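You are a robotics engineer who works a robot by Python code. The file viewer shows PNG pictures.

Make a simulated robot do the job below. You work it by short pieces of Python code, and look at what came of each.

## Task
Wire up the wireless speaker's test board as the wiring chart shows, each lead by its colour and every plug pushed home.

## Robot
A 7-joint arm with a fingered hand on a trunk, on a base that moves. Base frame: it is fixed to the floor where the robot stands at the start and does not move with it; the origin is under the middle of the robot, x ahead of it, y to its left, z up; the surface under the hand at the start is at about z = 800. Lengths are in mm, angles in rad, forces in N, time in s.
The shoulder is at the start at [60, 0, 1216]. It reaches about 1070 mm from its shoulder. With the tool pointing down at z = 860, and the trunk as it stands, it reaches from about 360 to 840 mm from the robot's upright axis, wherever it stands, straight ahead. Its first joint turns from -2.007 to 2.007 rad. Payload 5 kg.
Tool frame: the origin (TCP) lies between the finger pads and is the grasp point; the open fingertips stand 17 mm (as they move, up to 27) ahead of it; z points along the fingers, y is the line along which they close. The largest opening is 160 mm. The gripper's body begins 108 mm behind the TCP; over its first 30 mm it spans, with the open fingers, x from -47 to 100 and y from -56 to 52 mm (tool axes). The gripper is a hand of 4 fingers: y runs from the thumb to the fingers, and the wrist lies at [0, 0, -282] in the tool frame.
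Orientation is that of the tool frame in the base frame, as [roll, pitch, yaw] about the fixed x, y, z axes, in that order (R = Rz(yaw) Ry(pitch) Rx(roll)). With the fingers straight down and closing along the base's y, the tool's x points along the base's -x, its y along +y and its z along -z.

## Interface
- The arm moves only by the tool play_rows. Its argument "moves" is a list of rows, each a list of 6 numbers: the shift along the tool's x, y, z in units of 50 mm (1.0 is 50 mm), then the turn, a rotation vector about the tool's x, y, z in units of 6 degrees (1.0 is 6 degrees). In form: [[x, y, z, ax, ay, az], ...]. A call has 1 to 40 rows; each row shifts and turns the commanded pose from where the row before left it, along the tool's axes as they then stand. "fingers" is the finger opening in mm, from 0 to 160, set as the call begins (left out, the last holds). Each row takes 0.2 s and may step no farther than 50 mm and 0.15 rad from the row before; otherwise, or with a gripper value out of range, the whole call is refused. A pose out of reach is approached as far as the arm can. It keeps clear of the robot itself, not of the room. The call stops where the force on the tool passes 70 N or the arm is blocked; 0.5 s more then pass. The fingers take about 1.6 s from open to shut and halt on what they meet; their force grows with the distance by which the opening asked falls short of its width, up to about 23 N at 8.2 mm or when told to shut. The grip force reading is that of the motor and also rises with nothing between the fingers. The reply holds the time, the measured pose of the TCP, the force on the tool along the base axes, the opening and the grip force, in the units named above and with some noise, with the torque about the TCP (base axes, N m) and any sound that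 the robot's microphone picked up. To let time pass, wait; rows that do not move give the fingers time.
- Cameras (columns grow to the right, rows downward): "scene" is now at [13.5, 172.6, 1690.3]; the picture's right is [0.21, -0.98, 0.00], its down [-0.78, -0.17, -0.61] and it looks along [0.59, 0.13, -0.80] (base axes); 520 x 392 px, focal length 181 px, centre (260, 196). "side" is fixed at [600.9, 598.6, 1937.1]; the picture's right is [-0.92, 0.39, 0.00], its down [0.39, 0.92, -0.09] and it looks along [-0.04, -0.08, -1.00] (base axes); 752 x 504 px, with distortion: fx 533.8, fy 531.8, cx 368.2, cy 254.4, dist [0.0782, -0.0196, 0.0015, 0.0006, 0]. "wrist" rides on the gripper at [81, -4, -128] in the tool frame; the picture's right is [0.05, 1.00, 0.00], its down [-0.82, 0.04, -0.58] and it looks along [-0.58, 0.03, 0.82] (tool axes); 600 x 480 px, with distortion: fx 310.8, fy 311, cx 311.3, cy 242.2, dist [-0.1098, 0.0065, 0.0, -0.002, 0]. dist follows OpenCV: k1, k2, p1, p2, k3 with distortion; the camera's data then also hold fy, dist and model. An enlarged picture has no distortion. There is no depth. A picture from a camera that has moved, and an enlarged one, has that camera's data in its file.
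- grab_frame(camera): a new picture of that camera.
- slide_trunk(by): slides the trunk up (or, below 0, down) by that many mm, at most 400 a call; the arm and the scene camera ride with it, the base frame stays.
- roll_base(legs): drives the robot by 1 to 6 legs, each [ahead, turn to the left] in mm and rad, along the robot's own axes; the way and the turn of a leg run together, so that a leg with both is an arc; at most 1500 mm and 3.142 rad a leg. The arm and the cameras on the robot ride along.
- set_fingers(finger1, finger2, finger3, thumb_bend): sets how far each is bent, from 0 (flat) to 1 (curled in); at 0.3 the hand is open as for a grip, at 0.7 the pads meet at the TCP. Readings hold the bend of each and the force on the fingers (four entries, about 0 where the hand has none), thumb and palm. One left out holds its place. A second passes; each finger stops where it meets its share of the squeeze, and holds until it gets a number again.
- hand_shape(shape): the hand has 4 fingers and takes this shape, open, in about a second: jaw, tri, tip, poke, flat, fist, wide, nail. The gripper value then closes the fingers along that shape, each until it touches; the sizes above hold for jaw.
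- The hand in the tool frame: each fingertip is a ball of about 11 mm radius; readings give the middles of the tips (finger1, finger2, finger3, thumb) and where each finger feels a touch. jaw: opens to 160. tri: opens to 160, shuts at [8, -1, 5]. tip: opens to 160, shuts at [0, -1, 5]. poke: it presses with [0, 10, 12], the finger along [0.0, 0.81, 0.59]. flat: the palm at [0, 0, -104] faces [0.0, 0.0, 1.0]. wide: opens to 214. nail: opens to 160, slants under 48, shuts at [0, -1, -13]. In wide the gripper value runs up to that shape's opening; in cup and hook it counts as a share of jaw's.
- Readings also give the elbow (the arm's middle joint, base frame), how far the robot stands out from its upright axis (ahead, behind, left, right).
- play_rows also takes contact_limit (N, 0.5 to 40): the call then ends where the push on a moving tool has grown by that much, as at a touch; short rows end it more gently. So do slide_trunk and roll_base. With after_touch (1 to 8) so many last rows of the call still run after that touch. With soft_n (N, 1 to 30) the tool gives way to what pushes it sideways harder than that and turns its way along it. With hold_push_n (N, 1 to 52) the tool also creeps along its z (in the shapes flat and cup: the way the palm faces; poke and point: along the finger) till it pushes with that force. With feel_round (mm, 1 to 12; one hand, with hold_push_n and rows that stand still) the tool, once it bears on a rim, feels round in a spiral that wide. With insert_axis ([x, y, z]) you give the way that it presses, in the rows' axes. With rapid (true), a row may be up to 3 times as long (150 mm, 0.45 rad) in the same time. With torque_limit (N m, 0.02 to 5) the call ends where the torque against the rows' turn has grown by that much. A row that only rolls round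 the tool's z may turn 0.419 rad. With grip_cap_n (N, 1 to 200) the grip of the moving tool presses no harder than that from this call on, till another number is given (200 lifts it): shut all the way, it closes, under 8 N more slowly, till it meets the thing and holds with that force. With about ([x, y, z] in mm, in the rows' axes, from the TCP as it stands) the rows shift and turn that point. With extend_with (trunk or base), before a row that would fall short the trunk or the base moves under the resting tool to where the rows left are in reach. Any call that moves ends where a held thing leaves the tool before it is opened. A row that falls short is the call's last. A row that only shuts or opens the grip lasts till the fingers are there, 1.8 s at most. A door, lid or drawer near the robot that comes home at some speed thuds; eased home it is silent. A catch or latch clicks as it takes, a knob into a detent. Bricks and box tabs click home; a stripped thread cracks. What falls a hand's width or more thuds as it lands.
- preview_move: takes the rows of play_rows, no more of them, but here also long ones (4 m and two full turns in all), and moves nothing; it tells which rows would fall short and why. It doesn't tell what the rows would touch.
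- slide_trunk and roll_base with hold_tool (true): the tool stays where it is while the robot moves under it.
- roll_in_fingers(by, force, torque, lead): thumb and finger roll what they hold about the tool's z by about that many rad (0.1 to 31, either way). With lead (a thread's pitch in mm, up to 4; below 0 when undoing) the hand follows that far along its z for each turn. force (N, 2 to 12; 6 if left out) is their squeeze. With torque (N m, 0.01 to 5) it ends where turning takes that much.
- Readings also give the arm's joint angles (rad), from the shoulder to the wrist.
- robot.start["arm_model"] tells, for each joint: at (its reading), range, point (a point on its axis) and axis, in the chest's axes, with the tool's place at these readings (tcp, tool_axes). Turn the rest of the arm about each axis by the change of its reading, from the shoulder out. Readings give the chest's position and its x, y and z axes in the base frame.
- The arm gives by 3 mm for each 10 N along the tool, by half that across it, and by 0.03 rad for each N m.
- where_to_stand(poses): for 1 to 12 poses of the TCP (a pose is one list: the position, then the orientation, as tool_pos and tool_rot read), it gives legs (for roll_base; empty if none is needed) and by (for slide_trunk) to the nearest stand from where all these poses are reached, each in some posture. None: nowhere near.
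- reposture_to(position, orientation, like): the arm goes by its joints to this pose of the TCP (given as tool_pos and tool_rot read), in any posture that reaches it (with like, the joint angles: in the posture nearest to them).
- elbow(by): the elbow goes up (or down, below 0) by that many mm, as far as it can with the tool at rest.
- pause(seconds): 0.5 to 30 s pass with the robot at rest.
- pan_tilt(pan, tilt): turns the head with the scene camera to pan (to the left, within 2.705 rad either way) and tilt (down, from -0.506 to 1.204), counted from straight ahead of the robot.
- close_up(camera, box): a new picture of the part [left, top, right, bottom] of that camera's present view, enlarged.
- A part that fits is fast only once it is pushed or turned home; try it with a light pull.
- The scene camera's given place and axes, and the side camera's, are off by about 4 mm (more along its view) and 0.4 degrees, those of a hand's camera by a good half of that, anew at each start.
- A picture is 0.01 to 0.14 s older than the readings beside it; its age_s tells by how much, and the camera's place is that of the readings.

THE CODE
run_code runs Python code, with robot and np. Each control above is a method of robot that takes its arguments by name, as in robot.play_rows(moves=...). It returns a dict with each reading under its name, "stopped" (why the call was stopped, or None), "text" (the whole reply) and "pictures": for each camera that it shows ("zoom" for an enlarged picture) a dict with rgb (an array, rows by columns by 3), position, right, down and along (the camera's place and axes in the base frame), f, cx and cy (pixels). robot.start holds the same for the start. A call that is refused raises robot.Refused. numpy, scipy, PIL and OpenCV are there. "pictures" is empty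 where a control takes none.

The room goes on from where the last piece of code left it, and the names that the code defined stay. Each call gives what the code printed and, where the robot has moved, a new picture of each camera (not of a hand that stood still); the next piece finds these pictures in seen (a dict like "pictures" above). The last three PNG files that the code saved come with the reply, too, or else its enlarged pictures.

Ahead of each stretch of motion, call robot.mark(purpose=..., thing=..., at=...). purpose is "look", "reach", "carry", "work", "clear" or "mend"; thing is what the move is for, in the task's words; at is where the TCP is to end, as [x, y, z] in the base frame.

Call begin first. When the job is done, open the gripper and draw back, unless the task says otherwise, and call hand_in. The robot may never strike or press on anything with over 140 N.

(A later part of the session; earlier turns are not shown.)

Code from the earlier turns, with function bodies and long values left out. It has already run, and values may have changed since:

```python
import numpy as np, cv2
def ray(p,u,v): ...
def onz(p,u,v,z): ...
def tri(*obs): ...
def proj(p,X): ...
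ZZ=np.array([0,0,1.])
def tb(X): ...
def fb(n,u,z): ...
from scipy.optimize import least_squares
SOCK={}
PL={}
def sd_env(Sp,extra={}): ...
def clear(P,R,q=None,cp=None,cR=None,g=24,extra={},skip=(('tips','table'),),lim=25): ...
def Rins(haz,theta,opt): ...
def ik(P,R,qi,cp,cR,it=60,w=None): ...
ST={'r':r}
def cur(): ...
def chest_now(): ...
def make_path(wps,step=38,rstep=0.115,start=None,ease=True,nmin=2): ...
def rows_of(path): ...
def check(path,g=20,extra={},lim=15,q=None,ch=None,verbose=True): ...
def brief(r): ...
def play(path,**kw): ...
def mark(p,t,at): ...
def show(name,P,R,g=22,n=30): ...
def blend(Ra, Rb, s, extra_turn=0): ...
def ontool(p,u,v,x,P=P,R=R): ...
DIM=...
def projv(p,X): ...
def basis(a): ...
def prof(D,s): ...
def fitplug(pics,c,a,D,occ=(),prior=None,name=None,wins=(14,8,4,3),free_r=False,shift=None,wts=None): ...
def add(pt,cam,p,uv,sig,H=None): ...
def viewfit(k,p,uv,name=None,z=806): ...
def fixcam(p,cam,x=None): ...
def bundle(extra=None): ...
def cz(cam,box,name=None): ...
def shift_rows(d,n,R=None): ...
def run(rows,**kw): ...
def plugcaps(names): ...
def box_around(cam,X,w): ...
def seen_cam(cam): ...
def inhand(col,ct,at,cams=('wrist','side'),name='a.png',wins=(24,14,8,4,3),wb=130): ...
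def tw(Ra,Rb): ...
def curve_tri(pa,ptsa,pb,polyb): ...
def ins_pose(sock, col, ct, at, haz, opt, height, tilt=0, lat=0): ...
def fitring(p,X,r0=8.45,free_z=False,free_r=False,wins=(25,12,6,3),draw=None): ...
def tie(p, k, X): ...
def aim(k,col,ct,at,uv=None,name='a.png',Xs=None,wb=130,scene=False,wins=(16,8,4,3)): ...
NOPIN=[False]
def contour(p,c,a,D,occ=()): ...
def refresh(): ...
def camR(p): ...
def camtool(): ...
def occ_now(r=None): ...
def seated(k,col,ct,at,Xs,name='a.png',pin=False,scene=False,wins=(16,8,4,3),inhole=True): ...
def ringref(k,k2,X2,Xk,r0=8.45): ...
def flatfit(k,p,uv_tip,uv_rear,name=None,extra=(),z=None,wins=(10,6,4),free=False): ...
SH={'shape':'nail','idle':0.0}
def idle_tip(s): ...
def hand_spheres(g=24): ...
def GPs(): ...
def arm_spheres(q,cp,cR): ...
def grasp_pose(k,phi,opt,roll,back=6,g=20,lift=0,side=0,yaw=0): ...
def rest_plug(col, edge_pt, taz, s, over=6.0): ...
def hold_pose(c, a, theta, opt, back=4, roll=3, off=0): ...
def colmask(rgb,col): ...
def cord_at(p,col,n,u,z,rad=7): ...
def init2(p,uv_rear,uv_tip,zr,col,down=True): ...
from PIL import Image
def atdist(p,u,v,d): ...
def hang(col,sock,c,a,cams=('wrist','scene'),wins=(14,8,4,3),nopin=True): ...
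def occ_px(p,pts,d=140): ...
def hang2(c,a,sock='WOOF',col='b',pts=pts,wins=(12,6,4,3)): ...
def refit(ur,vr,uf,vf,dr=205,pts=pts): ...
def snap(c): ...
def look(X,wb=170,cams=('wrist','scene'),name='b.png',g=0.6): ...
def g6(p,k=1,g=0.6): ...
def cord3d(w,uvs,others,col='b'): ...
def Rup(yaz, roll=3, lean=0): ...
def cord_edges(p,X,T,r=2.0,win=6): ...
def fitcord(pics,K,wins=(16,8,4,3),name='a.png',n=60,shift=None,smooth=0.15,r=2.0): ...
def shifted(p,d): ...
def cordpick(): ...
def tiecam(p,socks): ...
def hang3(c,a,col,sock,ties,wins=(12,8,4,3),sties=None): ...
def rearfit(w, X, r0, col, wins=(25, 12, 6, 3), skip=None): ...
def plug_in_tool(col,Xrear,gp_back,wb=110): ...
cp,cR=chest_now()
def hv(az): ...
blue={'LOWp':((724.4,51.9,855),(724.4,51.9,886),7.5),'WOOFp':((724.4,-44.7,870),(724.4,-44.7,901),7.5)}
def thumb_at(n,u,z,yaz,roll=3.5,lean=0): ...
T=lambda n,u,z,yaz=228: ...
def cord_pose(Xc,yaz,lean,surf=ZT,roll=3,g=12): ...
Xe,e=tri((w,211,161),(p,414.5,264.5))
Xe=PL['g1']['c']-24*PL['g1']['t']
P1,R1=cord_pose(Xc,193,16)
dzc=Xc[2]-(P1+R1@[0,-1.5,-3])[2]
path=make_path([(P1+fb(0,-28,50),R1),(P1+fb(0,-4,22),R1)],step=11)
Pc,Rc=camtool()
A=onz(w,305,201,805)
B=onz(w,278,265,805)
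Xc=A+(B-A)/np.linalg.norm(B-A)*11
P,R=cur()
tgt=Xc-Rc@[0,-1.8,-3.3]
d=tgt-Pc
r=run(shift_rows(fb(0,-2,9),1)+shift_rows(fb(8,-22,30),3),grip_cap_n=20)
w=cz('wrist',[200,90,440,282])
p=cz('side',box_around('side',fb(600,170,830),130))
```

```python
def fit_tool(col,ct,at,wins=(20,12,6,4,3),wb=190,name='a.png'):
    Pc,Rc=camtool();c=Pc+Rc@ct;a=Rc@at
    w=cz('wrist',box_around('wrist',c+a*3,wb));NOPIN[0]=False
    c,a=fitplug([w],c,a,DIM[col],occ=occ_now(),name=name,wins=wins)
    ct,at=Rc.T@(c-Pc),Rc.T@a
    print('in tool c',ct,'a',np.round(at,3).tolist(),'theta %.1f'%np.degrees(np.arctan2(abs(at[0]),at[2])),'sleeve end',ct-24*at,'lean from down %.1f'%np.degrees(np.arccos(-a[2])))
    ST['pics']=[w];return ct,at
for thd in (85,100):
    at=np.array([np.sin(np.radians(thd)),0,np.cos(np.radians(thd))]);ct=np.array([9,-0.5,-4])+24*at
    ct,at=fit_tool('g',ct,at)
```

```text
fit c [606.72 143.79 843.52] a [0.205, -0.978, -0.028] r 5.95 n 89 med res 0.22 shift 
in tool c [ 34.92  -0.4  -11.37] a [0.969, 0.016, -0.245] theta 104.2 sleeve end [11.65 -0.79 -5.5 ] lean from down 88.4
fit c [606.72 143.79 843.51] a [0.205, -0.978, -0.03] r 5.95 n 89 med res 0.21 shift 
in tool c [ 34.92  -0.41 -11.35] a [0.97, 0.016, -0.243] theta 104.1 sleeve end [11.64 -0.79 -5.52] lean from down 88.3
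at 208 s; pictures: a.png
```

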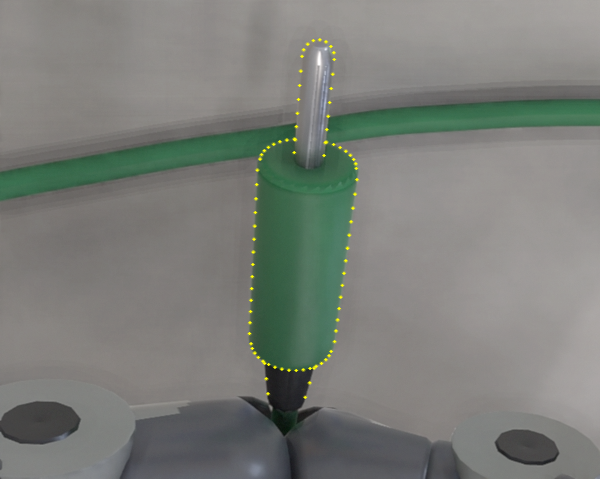

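```python
HELD={}
def held_clear(path,col,ct,at,lim=12):
    D=DIM[col];worst={}
    for i,(P,R) in enumerate(path):
        S=np.array([np.r_[P+R@(ct+s_*at),rr] for s_,rr in [(-12,D['r']),(0,D['r']),(12,D['r']),(14+D['pl']/2,D['pr']),(14+D['pl']-D['pr'],D['pr'])]])
        for k,d in sd_env(S,blue).items():
            if d<lim and (k not in worst or d<worst[k][0]): worst[k]=(round(float(d),1),i)
    print(' plug near:',worst)
def ballpose(sock,col,ct,at,R,h):
    return SOCK[sock]+ZZ*h-R@(ct+at*(14+DIM[col]['pl']-DIM[col]['pr']))
SH['idle']=1
Xs=SOCK['REC']
for haz in (232,238,244):
  for lean in (72,77):
    R1=Rins(haz,lean,'P');Ps=Xs+ZZ*38-R1@(ct-24*at);P0=ballpose('REC','g',ct,at,R1,0)
    q,e=ik(Ps,R1,[-0.45,1.1,0,1.7,1.7,1.2,1.6],cp,cR)
    print(haz,lean,q,'\n  seat',clear(Ps,R1,q,cp,cR,g=2,lim=20,extra=blue),'\n  mouth',clear(P0,R1,g=2,lim=20,extra=blue))
```

```text
232 72 [-0.42  1.12  0.03  1.75  1.87  1.25  1.43] 
  seat [(4.4, 'f1', 'bat'), (17.5, 'f1', 'rec')] 
  mouth [(-11.4, 'f1', 'bat'), (13.7, 'cam', 'amp')]
232 77 [-0.38  1.18  0.06  1.73  1.84  1.35  1.35] 
  seat [(3.1, 'f1', 'bat'), (17.7, 'f1', 'rec')] 
  mouth [(-7.9, 'f1', 'bat'), (14.0, 'cam', 'amp')]
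238 72 [-0.41  1.14  0.01  1.68  1.71  1.27  1.51] 
  seat [(9.4, 'f1', 'bat'), (18.4, 'cam', 'amp'), (18.7, 'f1', 'rec')] 
  mouth [(-5.4, 'f1', 'bat'), (3.5, 'cam', 'amp')]
238 77 [-0.37  1.2   0.04  1.65  1.68  1.37  1.43] 
  seat [(8.3, 'f1', 'bat'), (16.2, 'cam', 'board'), (16.6, 'cam', 'amp'), (16.9, 'palm', 'amp'), (18.7, 'f1', 'rec')] 
  mouth [(-3.8, 'f1', 'bat'), (3.8, 'cam', 'amp'), (17.7, 'cam', 'board')]
244 72 [-0.39  1.17 -0.    1.59  1.54  1.3   1.58] 
  seat [(5.3, 'cam', 'amp'), (14.0, 'f1', 'bat')] 
  mouth [(-7.1, 'cam', 'amp'), (1.5, 'f1', 'bat')]
244 77 [-0.35  1.22  0.03  1.57  1.53  1.4   1.5 ] 
  seat [(3.9, 'cam', 'amp'), (11.1, 'cam', 'board'), (13.1, 'f1', 'bat'), (16.1, 'palm', 'amp'), (17.2, 'palm', 'LOWp')] 
  mouth [(-6.9, 'cam', 'amp'), (2.7, 'f1', 'bat'), (17.2, 'cam', 'board')]
at 208 s; pictures: none, as the robot has not moved
```

```python
for sock,hazs in (('INPUT',(205,212,219,226)),('REC',(234,238,241))):
  Xs=SOCK[sock]
  for idle in ((1,) if sock=='INPUT' else (0.4,)):
    SH['idle']=idle
    for haz in hazs:
      for lean in (76,81):
        R1=Rins(haz,lean,'P');Ps=Xs+ZZ*38-R1@(ct-24*at);P0=ballpose(sock,'g',ct,at,R1,0)
        q,e=ik(Ps,R1,[-0.45,1.1,0,1.7,1.9,1.2,1.5],cp,cR)
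        SH['idle']=1;cs=clear(Ps,R1,q,cp,cR,g=2,lim=17,extra=blue);SH['idle']=idle
        print(sock,haz,lean,q[3:],round(e,1),'\n  seat',cs,'\n  mouth',clear(P0,R1,g=2,lim=17,extra=blue))
print(idle_tip(0.4))
pb=cz('side',box_around('side',fb(650,-10,880),140));Image.fromarray(g6(pb)).save('p.png')
```

```text
INPUT 205 76 [1.97 2.42 1.46 1.12] 0.0 
  seat [(14.3, 'f1', 'rec')] 
  mouth []
INPUT 205 81 [1.95 2.35 1.61 1.03] 0.0 
  seat [(15.8, 'f1', 'rec')] 
  mouth []
INPUT 212 76 [1.94 2.24 1.43 1.17] 0.0 
  seat [(14.3, 'f1', 'rec')] 
  mouth []
INPUT 212 81 [1.91 2.17 1.57 1.09] 0.0 
  seat [(15.8, 'f1', 'rec')] 
  mouth []
INPUT 219 76 [1.88 2.05 1.41 1.24] 0.0 
  seat [(14.3, 'f1', 'rec')] 
  mouth []
INPUT 219 81 [1.86 2.   1.54 1.16] 0.0 
  seat [(15.8, 'f1', 'rec')] 
  mouth []
INPUT 226 76 [1.82 1.87 1.41 1.33] 0.0 
  seat [(15.6, 'f1', 'rec')] 
  mouth []
INPUT 226 81 [1.79 1.83 1.53 1.24] 0.0 
  seat [(16.7, 'f1', 'rec')] 
  mouth []
REC 234 76 [1.71 1.8  1.36 1.39] 0.0 
  seat [(5.1, 'f1', 'bat')] 
  mouth [(0.1, 'f1', 'bat'), (10.6, 'cam', 'amp')]
REC 234 81 [1.68 1.76 1.47 1.32] 0.0 
  seat [(4.0, 'f1', 'bat'), (12.1, 'palm', 'amp'), (13.8, 'cam', 'board'), (13.8, 'cam', 'table')] 
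  mouth [(2.4, 'f1', 'bat'), (10.5, 'cam', 'amp'), (12.4, 'cam', 'board'), (16.1, 'palm', 'amp')]
REC 238 76 [1.66 1.69 1.36 1.44] 0.0 
  seat [(8.5, 'f1', 'bat'), (17.0, 'cam', 'amp')] 
  mouth [(3.8, 'cam', 'amp'), (4.9, 'f1', 'bat')]
REC 238 81 [1.63 1.66 1.47 1.37] 0.0 
  seat [(7.5, 'f1', 'bat'), (7.9, 'cam', 'board'), (8.8, 'palm', 'amp'), (13.8, 'cam', 'table'), (14.8, 'cam', 'amp')] 
  mouth [(3.7, 'cam', 'amp'), (6.8, 'f1', 'bat'), (10.2, 'cam', 'board'), (15.9, 'palm', 'amp')]
REC 241 76 [1.62 1.61 1.37 1.48] 0.0 
  seat [(10.7, 'cam', 'amp'), (10.9, 'f1', 'bat'), (15.3, 'cam', 'board')] 
  mouth [(-1.5, 'cam', 'amp'), (8.4, 'f1', 'bat')]
REC 241 81 [1.59 1.59 1.48 1.41] 0.0 
  seat [(4.2, 'cam', 'board'), (7.7, 'palm', 'amp'), (8.7, 'cam', 'amp'), (10.0, 'f1', 'bat'), (13.8, 'cam', 'table')] 
  mouth [(-1.6, 'cam', 'amp'), (9.6, 'cam', 'board'), (10.1, 'f1', 'bat'), (15.9, 'palm', 'amp')]
[71.33 13.33]
at 208 s; pictures: p.png
```

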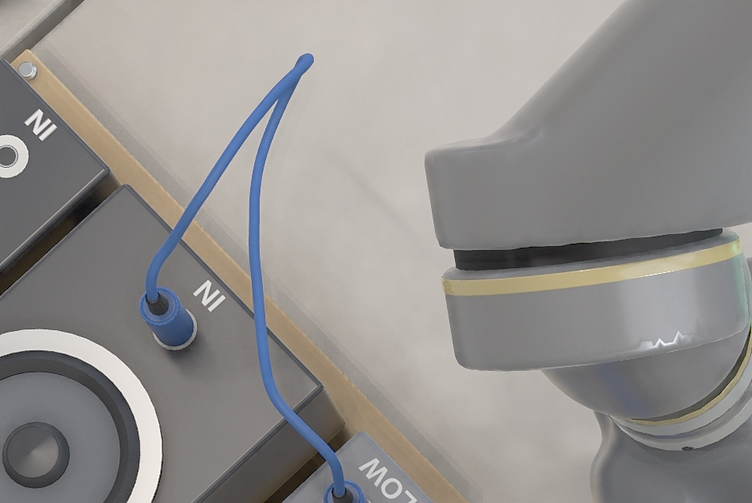

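```python
print([idle_tip(x) for x in (0,0.1,0.2,0.25,1)])
IDL=float(least_squares(lambda x:idle_tip(x[0])[0]-95,[0.2]).x[0]);print(IDL,idle_tip(IDL))
SH['idle']=IDL
for sock,hazs in (('INPUT',(205,212,219,226)),('REC',(232,238))):
  Xs=SOCK[sock]
  for haz in hazs:
      for lean in (76,81):
        R1=Rins(haz,lean,'P');Ps=Xs+ZZ*38-R1@(ct-24*at);P0=ballpose(sock,'g',ct,at,R1,0)
        q,e=ik(Ps,R1,[-0.45,1.1,0,1.7,1.9,1.2,1.5],cp,cR)
        cs=clear(Ps,R1,q,cp,cR,g=2,lim=17,extra=blue)
        print(sock,haz,lean,'\n  seat',cs,'\n  mouth',clear(P0,R1,g=2,lim=17,extra=blue))
```

```text
[array([124.2, -15. ]), array([114.07,  -6.  ]), array([102.67,   1.67]), array([96.33,  4.83]), array([62., 16.])]
0.2605263157894737 [95.   5.5]
INPUT 205 76 
  seat [(9.3, 'f1', 'bat')] 
  mouth [(5.7, 'f1', 'bat')]
INPUT 205 81 
  seat [(8.3, 'f1', 'bat')] 
  mouth [(8.3, 'f1', 'bat')]
INPUT 212 76 
  seat [] 
  mouth [(6.7, 'f1', 'bat')]
INPUT 212 81 
  seat [] 
  mouth [(9.5, 'f1', 'bat')]
INPUT 219 76 
  seat [] 
  mouth [(11.7, 'f1', 'bat')]
INPUT 219 81 
  seat [] 
  mouth [(15.0, 'f1', 'bat')]
INPUT 226 76 
  seat [] 
  mouth []
INPUT 226 81 
  seat [] 
  mouth []
REC 232 76 
  seat [(13.9, 'f1', 'sR0')] 
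  mouth [(14.0, 'cam', 'amp')]
REC 232 81 
  seat [(13.8, 'cam', 'table'), (13.9, 'f1', 'sR0'), (14.3, 'palm', 'amp'), (17.0, 'cam', 'board')] 
  mouth [(13.8, 'cam', 'amp'), (14.0, 'cam', 'board'), (16.7, 'palm', 'amp')]
REC 238 76 
  seat [(16.5, 'f1', 'sR0'), (17.0, 'cam', 'amp')] 
  mouth [(3.8, 'cam', 'amp'), (16.0, 'f1', 'sR0')]
REC 238 81 
  seat [(7.9, 'cam', 'board'), (8.8, 'palm', 'amp'), (13.8, 'cam', 'table'), (14.8, 'cam', 'amp'), (15.8, 'f1', 'sR0')] 
  mouth [(3.7, 'cam', 'amp'), (10.2, 'cam', 'board'), (15.9, 'palm', 'amp'), (16.4, 'f1', 'sR0')]
at 208 s; pictures: none, as the robot has not moved
```

```python
Xs=SOCK['REC'];R1=Rins(230,77,'P');P0=ballpose('REC','g',ct,at,R1,17)
P,R=cur()
wps=[(fb(625,165,905),blend(R,R1,0.25)),(fb(690,205,950),blend(R,R1,0.75)),(P0+[0,0,12],R1),(P0,R1)]
path=make_path(wps,step=24,rstep=0.1);check(path,g=2,lim=25,extra=blue);held_clear(path,'g',ct,at,20)
print(tb(P0));print(robot.preview_move(moves=rows_of(path))['text'][:200])
```

```text
rows 17 q end [-0.57  1.14 -0.11  1.72  1.96  1.42  1.44] 
 near: [(2.8, 9, ('f3', 'chart')), (18.0, 17, ('cam', 'amp')), (21.9, 0, ('wedge', 'chart')), (22.9, 0, ('f1', 'table'))]
 plug near: {'rec': (15.0, 17)}
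[743.85 250.43 916.14]
every row is in reach
fingertips at the last pose, as now bent (base frame): [[516.0, 525.0, 885.0], [597.0, 488.0, 917.0], [516.0, 537.0, 943.0], [614.0, 479.0, 918.0]]
at 208 s; pictures: scene, wrist, side
```

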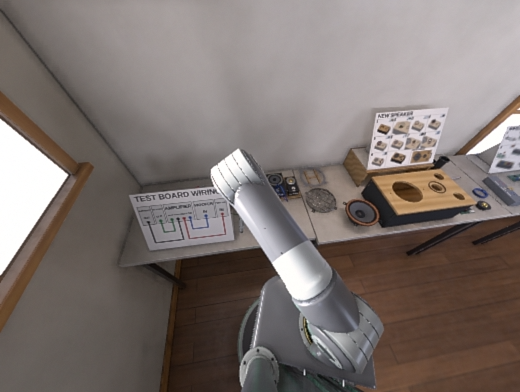

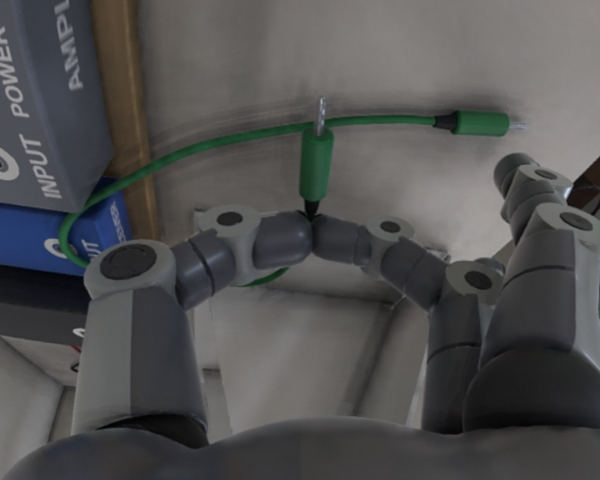

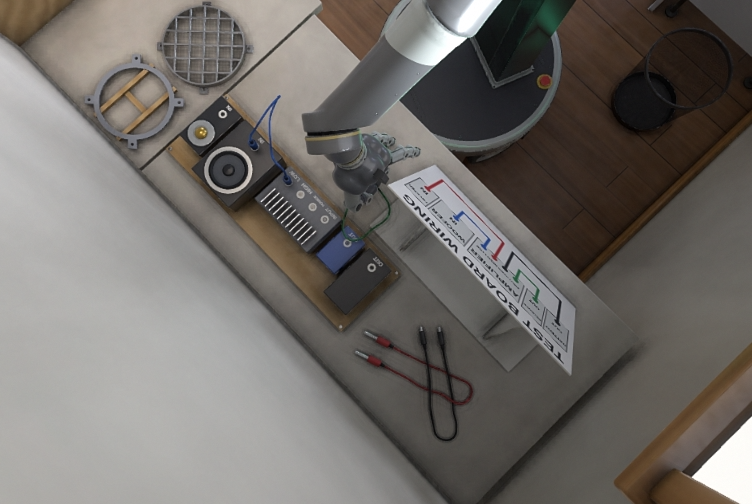

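```python
wps=[(fb(640,150,905),blend(R,R1,0.2)),(fb(722,190,945),blend(R,R1,0.65)),(P0+fb(2,-8,22),R1)]
path=make_path(wps,step=24,rstep=0.1);check(path,g=2,lim=25,extra=blue);held_clear(path,'g',ct,at,20)
mark('carry','green plug to RECEIVER OUT',P0)
r=play(path)
w=cz('wrist',[170,20,470,260]);p=cz('side',box_around('side',fb(690,220,870),150))
Image.fromarray(np.hstack([g6(w),g6(p)[:479]])).save('b.png')
```

```text
rows 17 q end [-0.55  1.08 -0.1   1.75  1.93  1.4   1.46] 
 near: [(21.9, 0, ('wedge', 'chart')), (22.9, 0, ('f1', 'table'))]
 plug near: {}
t 211.7 stop None | pos [746.34 241.46 936.6 ] F [-0.7  -0.16 -1.  ] M [0.02, 0.01, 0.05] gap 0.0 gf 19.9 [0.0, 0.0, 0.0, 0.1, 0.0, 0.0]
  tips [[30.0, 94.8, 4.9], [0.4, 6.4, -10.4], [-30.5, 94.6, 4.7], [0.0, -10.9, -12.8]] q [-0.545, 1.089, -0.099, 1.752, 1.93, 1.41, 1.459] chest z 1216.4
   ["joints allow a turn about the tool's z of: [1.571, -5.061]"]
  err [ 0.49 -0.97 -1.54] [0.33 0.11 0.13]
at 212 s; pictures: scene, wrist, side, b.png
```

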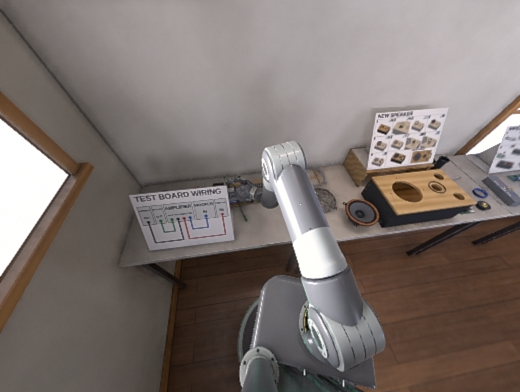

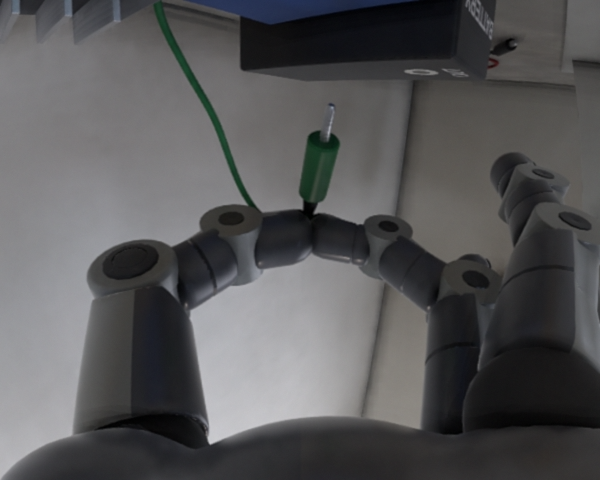

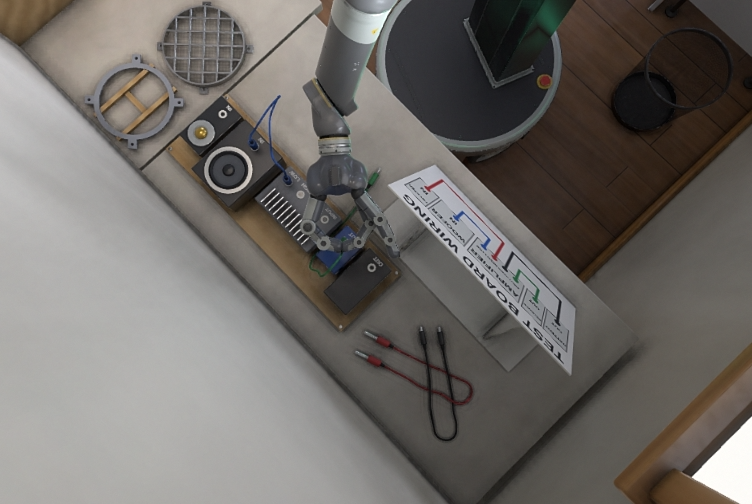

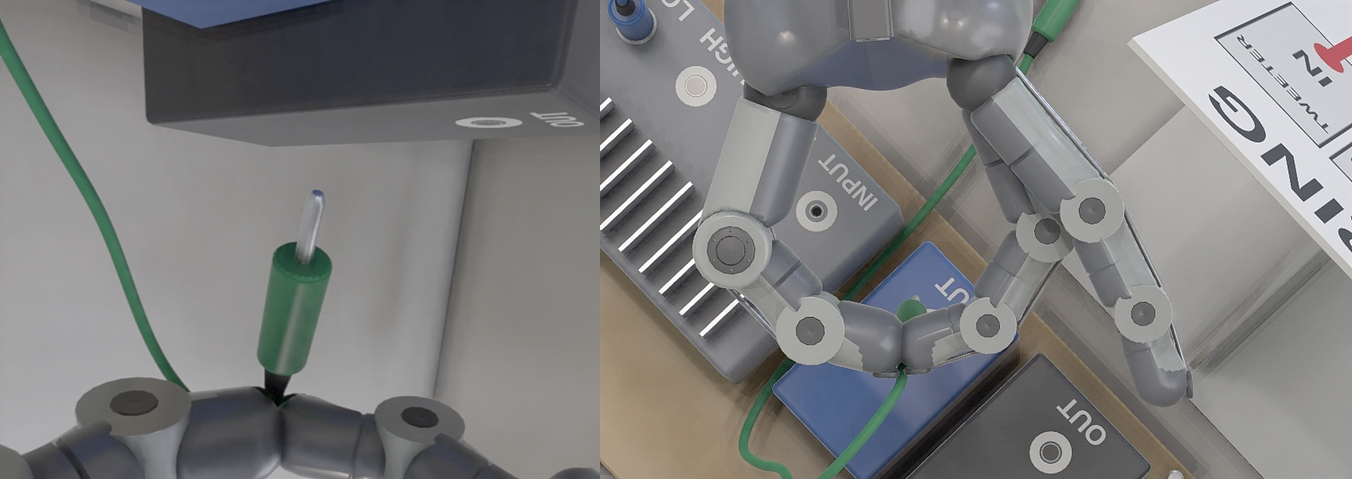

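```python
ct,at=fit_tool('g',ct,at,wins=(30,16,8,4,3),name='w.png')
Pc,Rc=camtool();c=Pc+Rc@ct;a=Rc@at
s=cz('scene',box_around('scene',Xs+[0,0,35],45));p=cz('side',box_around('side',Xs+[0,0,30],90))
im=g6(s,2).copy();im2=g6(p).copy()
for X in (c+26.25*a,c+14*a,c-14*a):
    for I,pp,k in ((im,s,2),(im2,p,1)): uv=proj(pp,X)*k+(k-1)/2;cv2.circle(I,(int(uv[0]*16),int(uv[1]*16)),24,(255,0,0),-1,cv2.LINE_AA,4)
Image.fromarray(im).save('s.png');Image.fromarray(im2).save('p.png')
print('ball',tb(c+26.25*a-Xs))
```

```text
fit c [732.41 226.23 906.18] a [-0.413, -0.339, -0.845] r 5.96 n 85 med res 0.17 shift 
in tool c [ 33.82   0.61 -11.95] a [0.941, 0.096, -0.326] theta 109.1 sleeve end [11.25 -1.69 -4.13] lean from down 32.3
ball [-2.44 -9.46 39.69]
at 212 s; pictures: w.png, s.png, p.png
```

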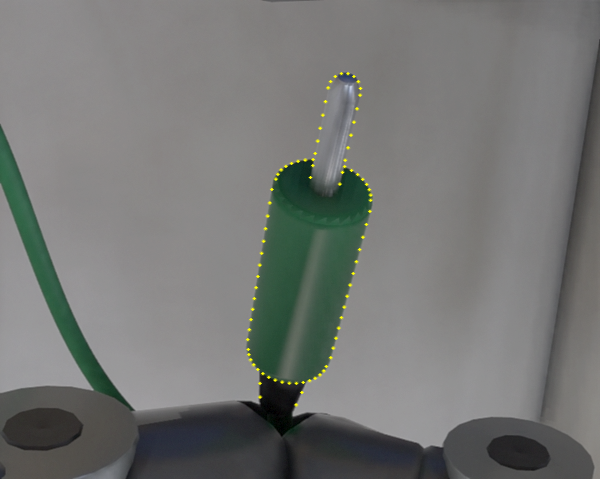

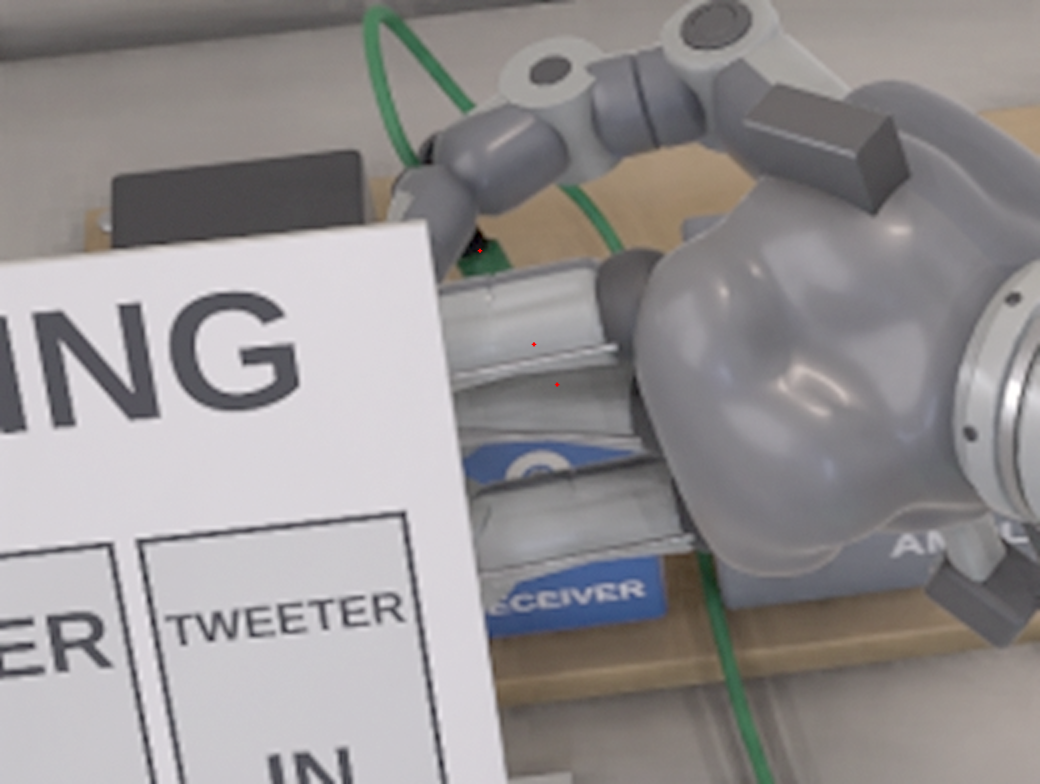

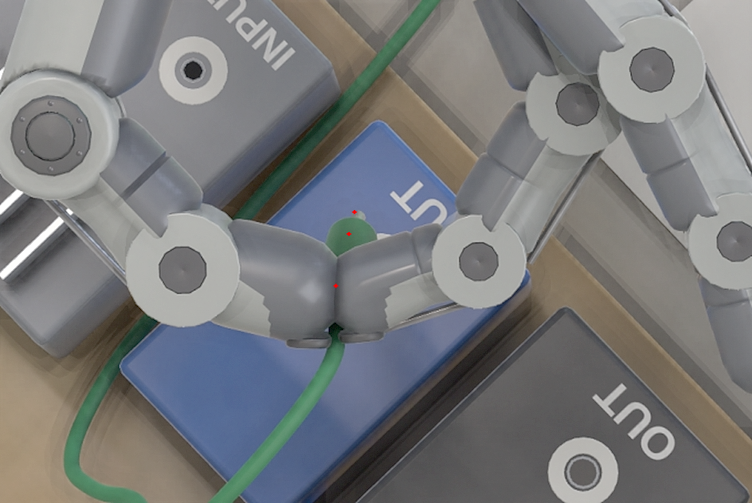

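```python
w=ST['pics'][0];p=tiecam(p,['INPUT','BAT'])
Image.fromarray(cv2.resize(g6(p)[170:290,300:420],None,fx=6,fy=6,interpolation=cv2.INTER_CUBIC)).save('p.png')
ball=c+26.25*a
Xb,e=tri((w,*proj(w,ball)),(p,359,216.5));print('ball',tb(Xb-Xs),e,proj(p,ball),proj(p,Xs))
wb=cz('wrist',box_around('wrist',SOCK['BAT'],100));im=g6(wb).copy()
th_=np.linspace(0,6.283,40)
for uv in projv(wb,SOCK['BAT']+8.48*np.stack([np.cos(th_),np.sin(th_),0*th_],1)): cv2.circle(im,(int(uv[0]*16),int(uv[1]*16)),12,(255,0,0),-1,cv2.LINE_AA,4)
Image.fromarray(im).save('w.png')
```

```text
ring INPUT [ 0.05  0.19 -0.  ] 72 0.23
   ring BAT [0.03 0.18 0.  ] 60 0.21
ball [-2.14 -8.24 39.65] [0.48, 0.48] [354.41 212.23] [381.34 265.89]
at 212 s; pictures: p.png, w.png
```

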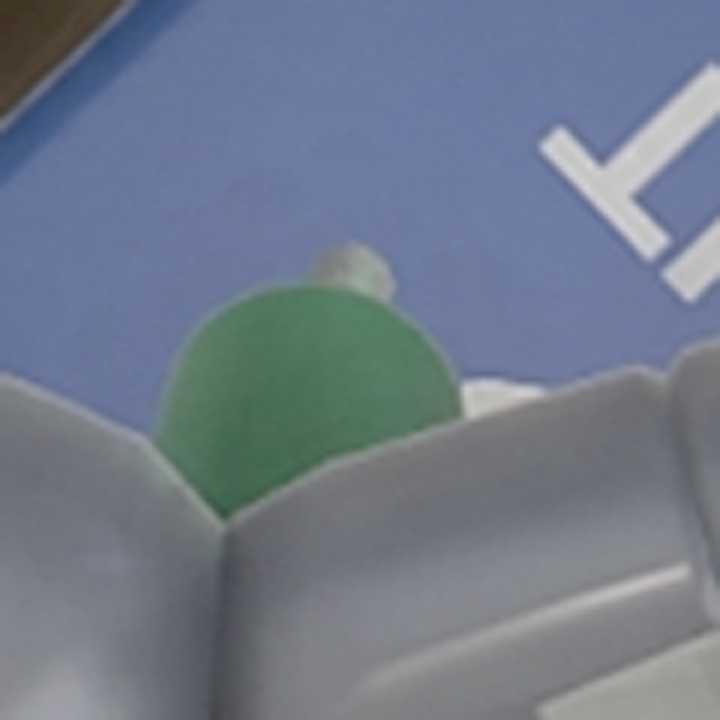

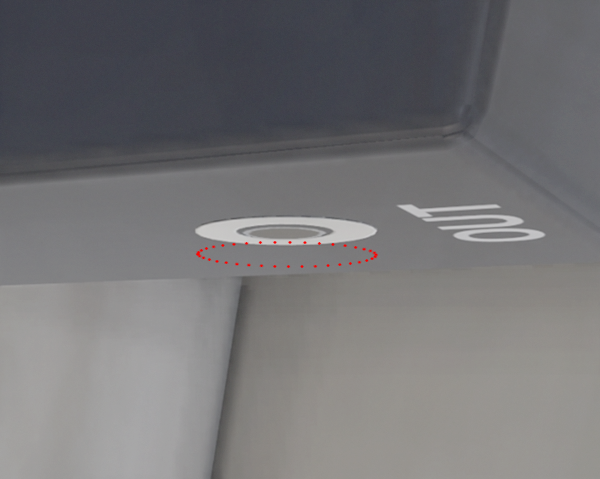

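```python
d=fb(2.1,7.8,-32);P,R=cur()
check([(P,R),(P+d,R),(P+d-[0,0,9],R)],g=2,lim=20,extra=blue)
r=run(shift_rows(d*0.15,1)+shift_rows(d*0.7,3)+shift_rows(d*0.15,2)+[[0]*6]*2)
def view_mouth(sock,wb=110):
    Xs=SOCK[sock];w=cz('wrist',box_around('wrist',Xs+[0,0,12],wb));p=cz('side',box_around('side',Xs+[0,0,10],110));s=cz('scene',box_around('scene',Xs+[0,0,15],45))
    ST['pics']=[w,p,s];uv=proj(p,Xs).astype(int)
    Image.fromarray(np.hstack([g6(w,2)[:900],cv2.resize(g6(p)[uv[1]-75:uv[1]+75,uv[0]-60:uv[0]+60],None,fx=6,fy=6,interpolation=cv2.INTER_CUBIC)])).save('b.png');Image.fromarray(g6(s,2)).save('s.png')
    print('socket in wrist',proj(w,Xs)*2,'side crop origin',uv-[60,75],'cam',tb(w['position']))
    return w,p,s
w,p,s=view_mouth('REC')
```

```text
rows 2 q end [-0.55  1.19 -0.09  1.68  1.95  1.42  1.43] 
 near: [(12.5, 1, ('cam', 'amp')), (13.5, 2, ('f1', 'bat')), (16.4, 2, ('cam', 'board')), (18.9, 2, ('palm', 'amp'))]
t 213.5 stop None | pos [746.95 249.89 904.1 ] F [ 0.37 -0.14 -0.8 ] M [-0.01, -0.01, 0.0] gap 0.0 gf 20.6 [0.0, 0.1, 0.0, 0.0, 0.0, 0.0]
  tips [[30.0, 94.8, 4.9], [0.4, 6.4, -10.4], [-30.5, 94.6, 4.7], [0.0, -10.9, -12.8]] q [-0.545, 1.166, -0.084, 1.693, 1.95, 1.412, 1.433] chest z 1216.4
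   ['mean force: [0.16, -0.33, -0.7]', "joints allow a turn about the tool's z of: [1.745, -5.061]"]
socket in wrist [621.66  74.15] side crop origin [317 180] cam [659.81 137.54 854.93]
at 215 s; pictures: scene, wrist, side, b.png, s.png
```

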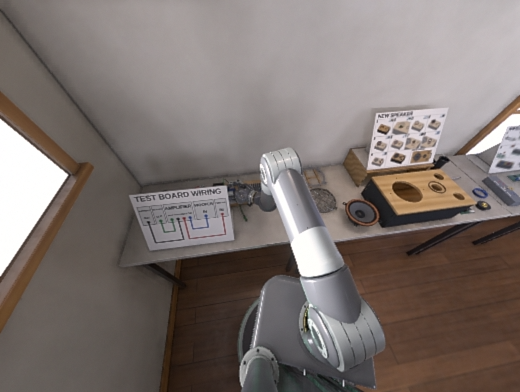

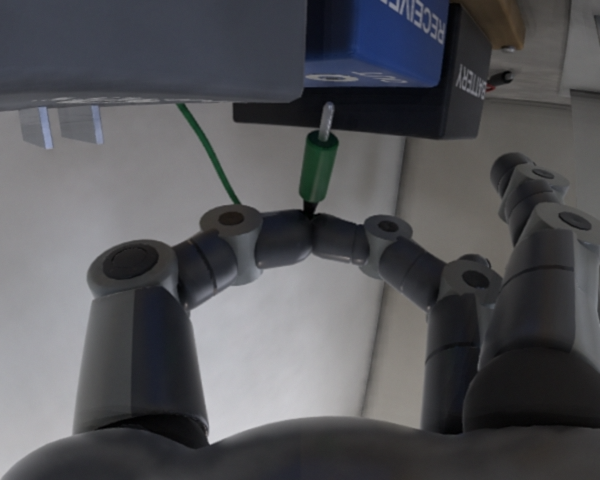

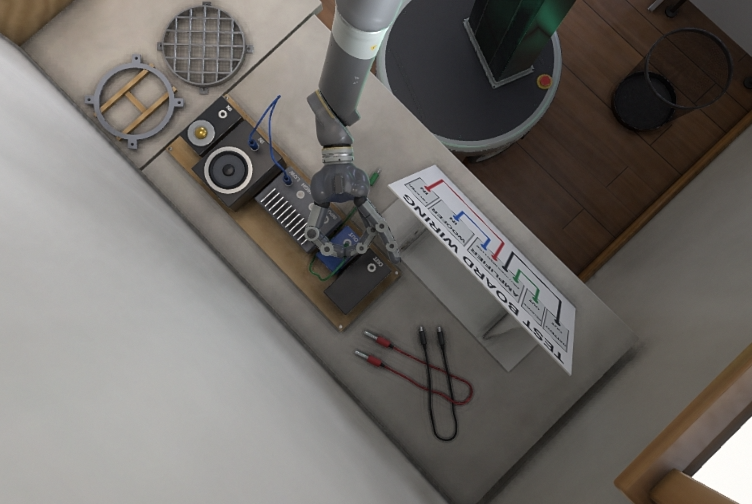

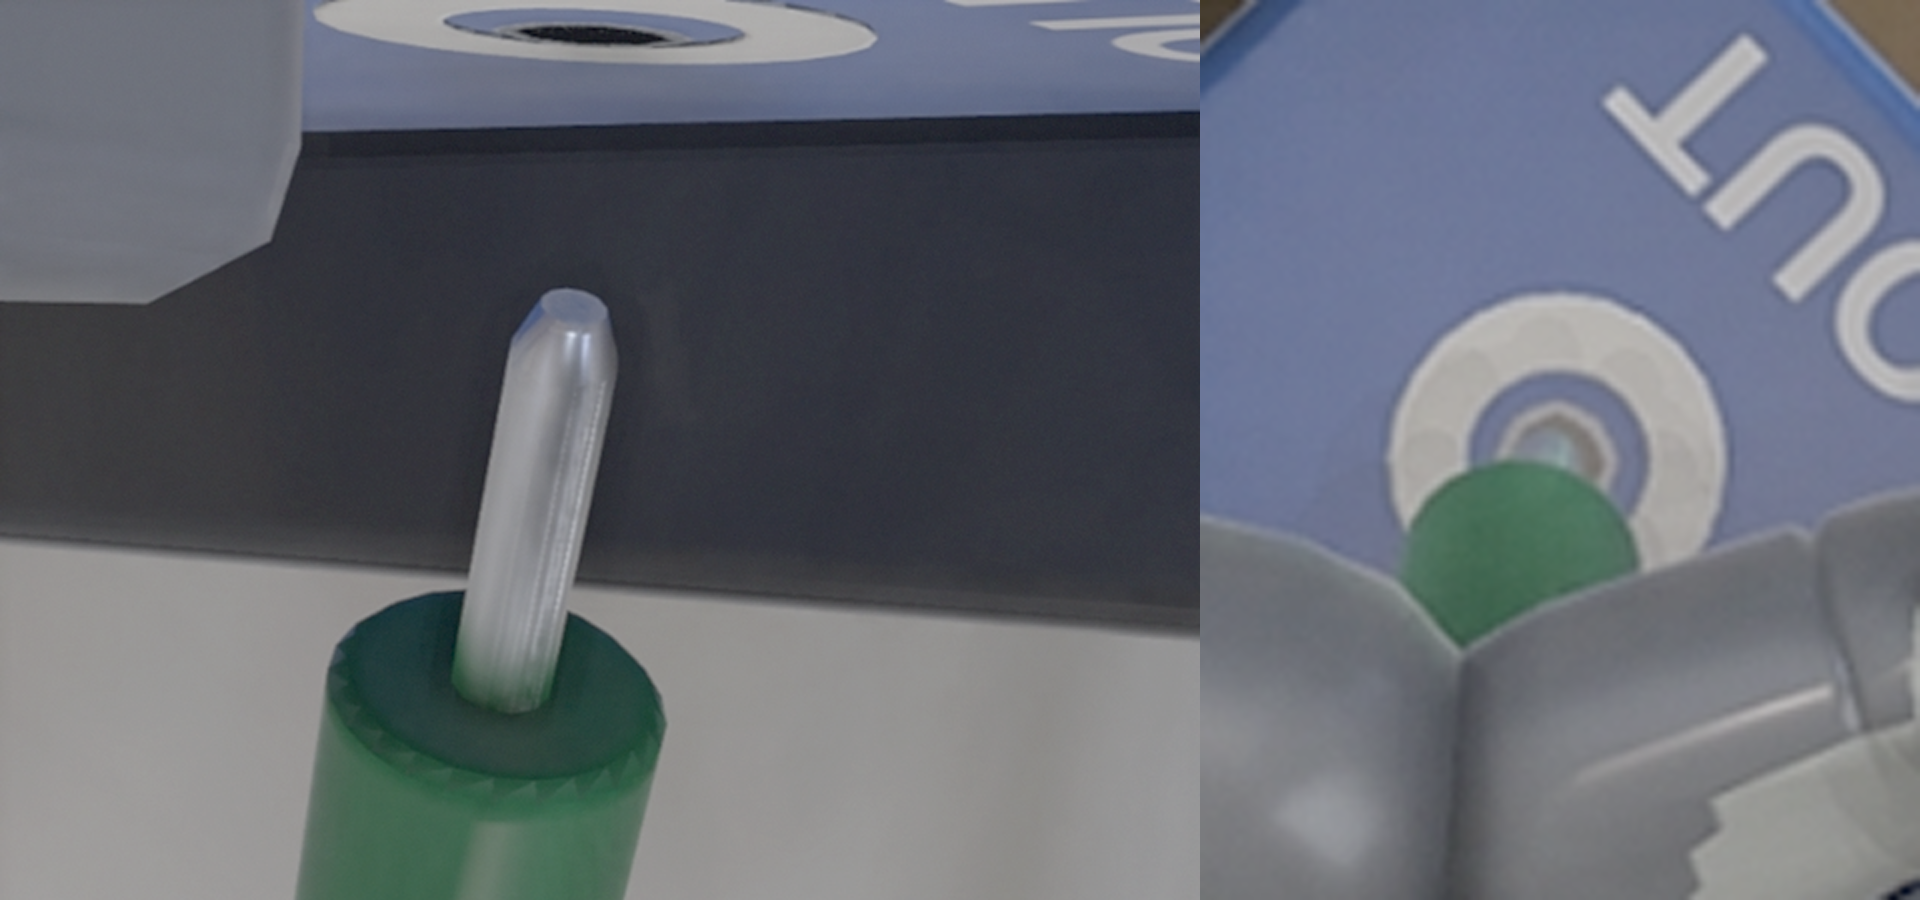

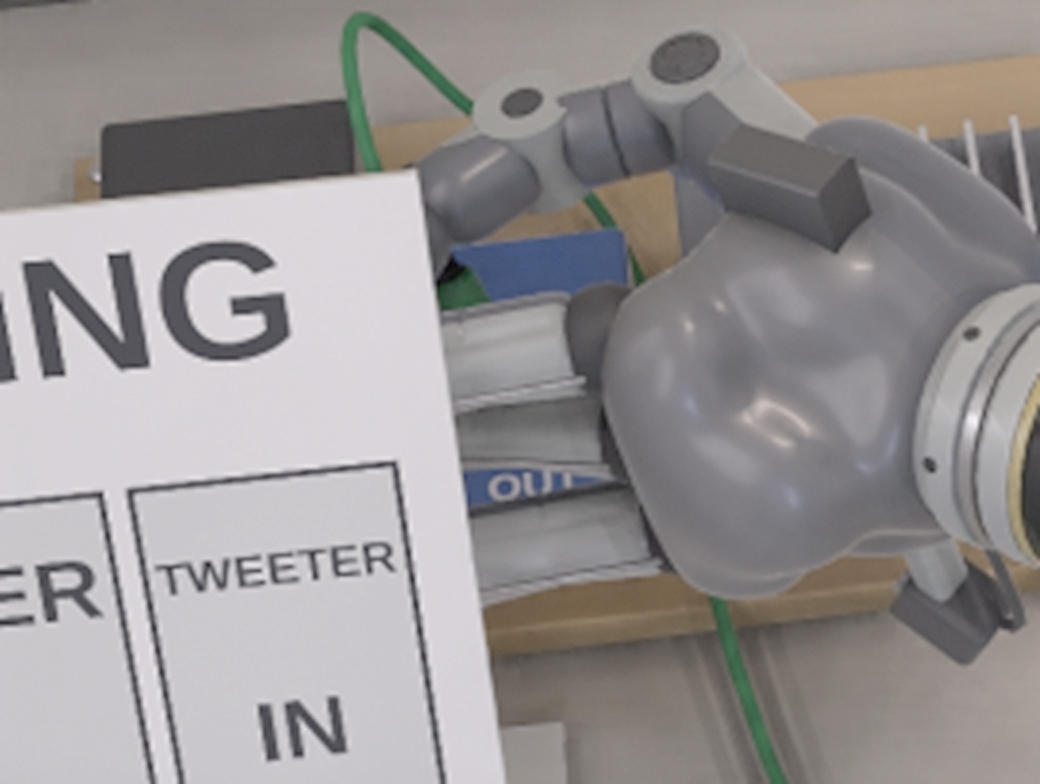

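```python
def tie_px(p,X,u,v):
    o,d=ray(p,u,v);return shifted(p,(X-o)-d*((X-o)@d))
def rel_tip(sock,w,wr,wt,p,pr_,pt):
    X=SOCK[sock];Xt,e=tri((tie_px(w,X,*wr),*wt),(tie_px(p,X,*pr_),*pt));print('tip-ring',tb(Xt-X),e);return Xt-X
sp=lambda x,y,o=(317,180):((x-1200+0.5)/6-0.5+o[0],(y+0.5)/6-0.5+o[1])
e1_=rel_tip('REC',w,(595/2,31/2),(565/2,352/2),p,sp(1557.5,459),sp(1554,458))
e2_=rel_tip('REC',w,(595/2,31/2),(573/2,307/2),p,sp(1557.5,459),sp(1557,450))
ct,at=fit_tool('g',ct,at,wins=(14,8,4,3),name='w.png');print(tb(camtool()[1]@at))
```

```text
tip-ring [0.65 0.73 9.02] [0.18, 0.18]
tip-ring [0.2  0.39 7.71] [0.18, 0.18]
fit c [735.24 234.54 874.56] a [-0.401, -0.34, -0.851] r 5.95 n 88 med res 0.14 shift 
in tool c [ 33.99   0.39 -11.8 ] a [0.945, 0.086, -0.315] theta 108.4 sleeve end [11.31 -1.67 -4.23] lean from down 31.7
[-0.4  -0.34 -0.85]
at 220 s; pictures: w.png
```

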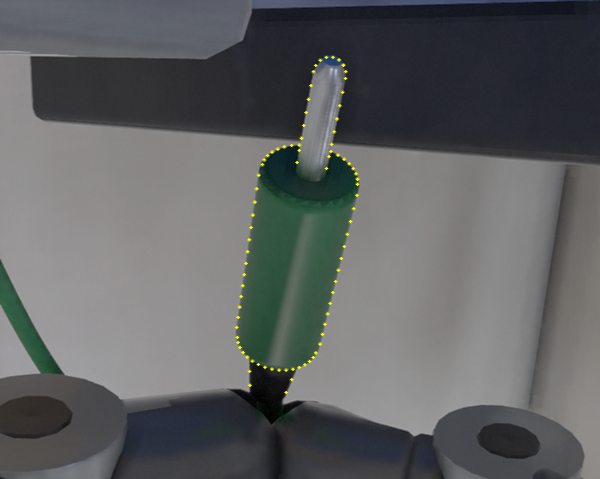

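```python
d1=fb(-0.4,-0.5,-5.5);P,R=cur();mark('carry','green plug into RECEIVER OUT',P+d1-[0,0,4])
r=run(shift_rows(d1,2)+shift_rows([0,0,-5],6),contact_limit=2,grip_cap_n=12)
w,p,s=view_mouth('REC')
```

```text
t 222.4 stop None | pos [748.13 250.19 896.  ] F [-0.92  1.52  0.5 ] M [-0.06, 0.04, -0.01] gap 0.0 gf 11.5 [0.0, 0.0, 0.0, 0.0, 0.0, 0.0]
  tips [[30.0, 94.8, 4.9], [0.4, 6.4, -10.4], [-30.5, 94.6, 4.7], [0.0, -10.9, -12.8]] q [-0.552, 1.192, -0.093, 1.676, 1.953, 1.426, 1.428] chest z 1216.6
   ["joints allow a turn about the tool's z of: [1.745, -5.061]"]
socket in wrist [616.39  88.12] side crop origin [317 180] cam [659.23 137.98 843.43]
at 224 s; pictures: scene, wrist, side, b.png, s.png
```

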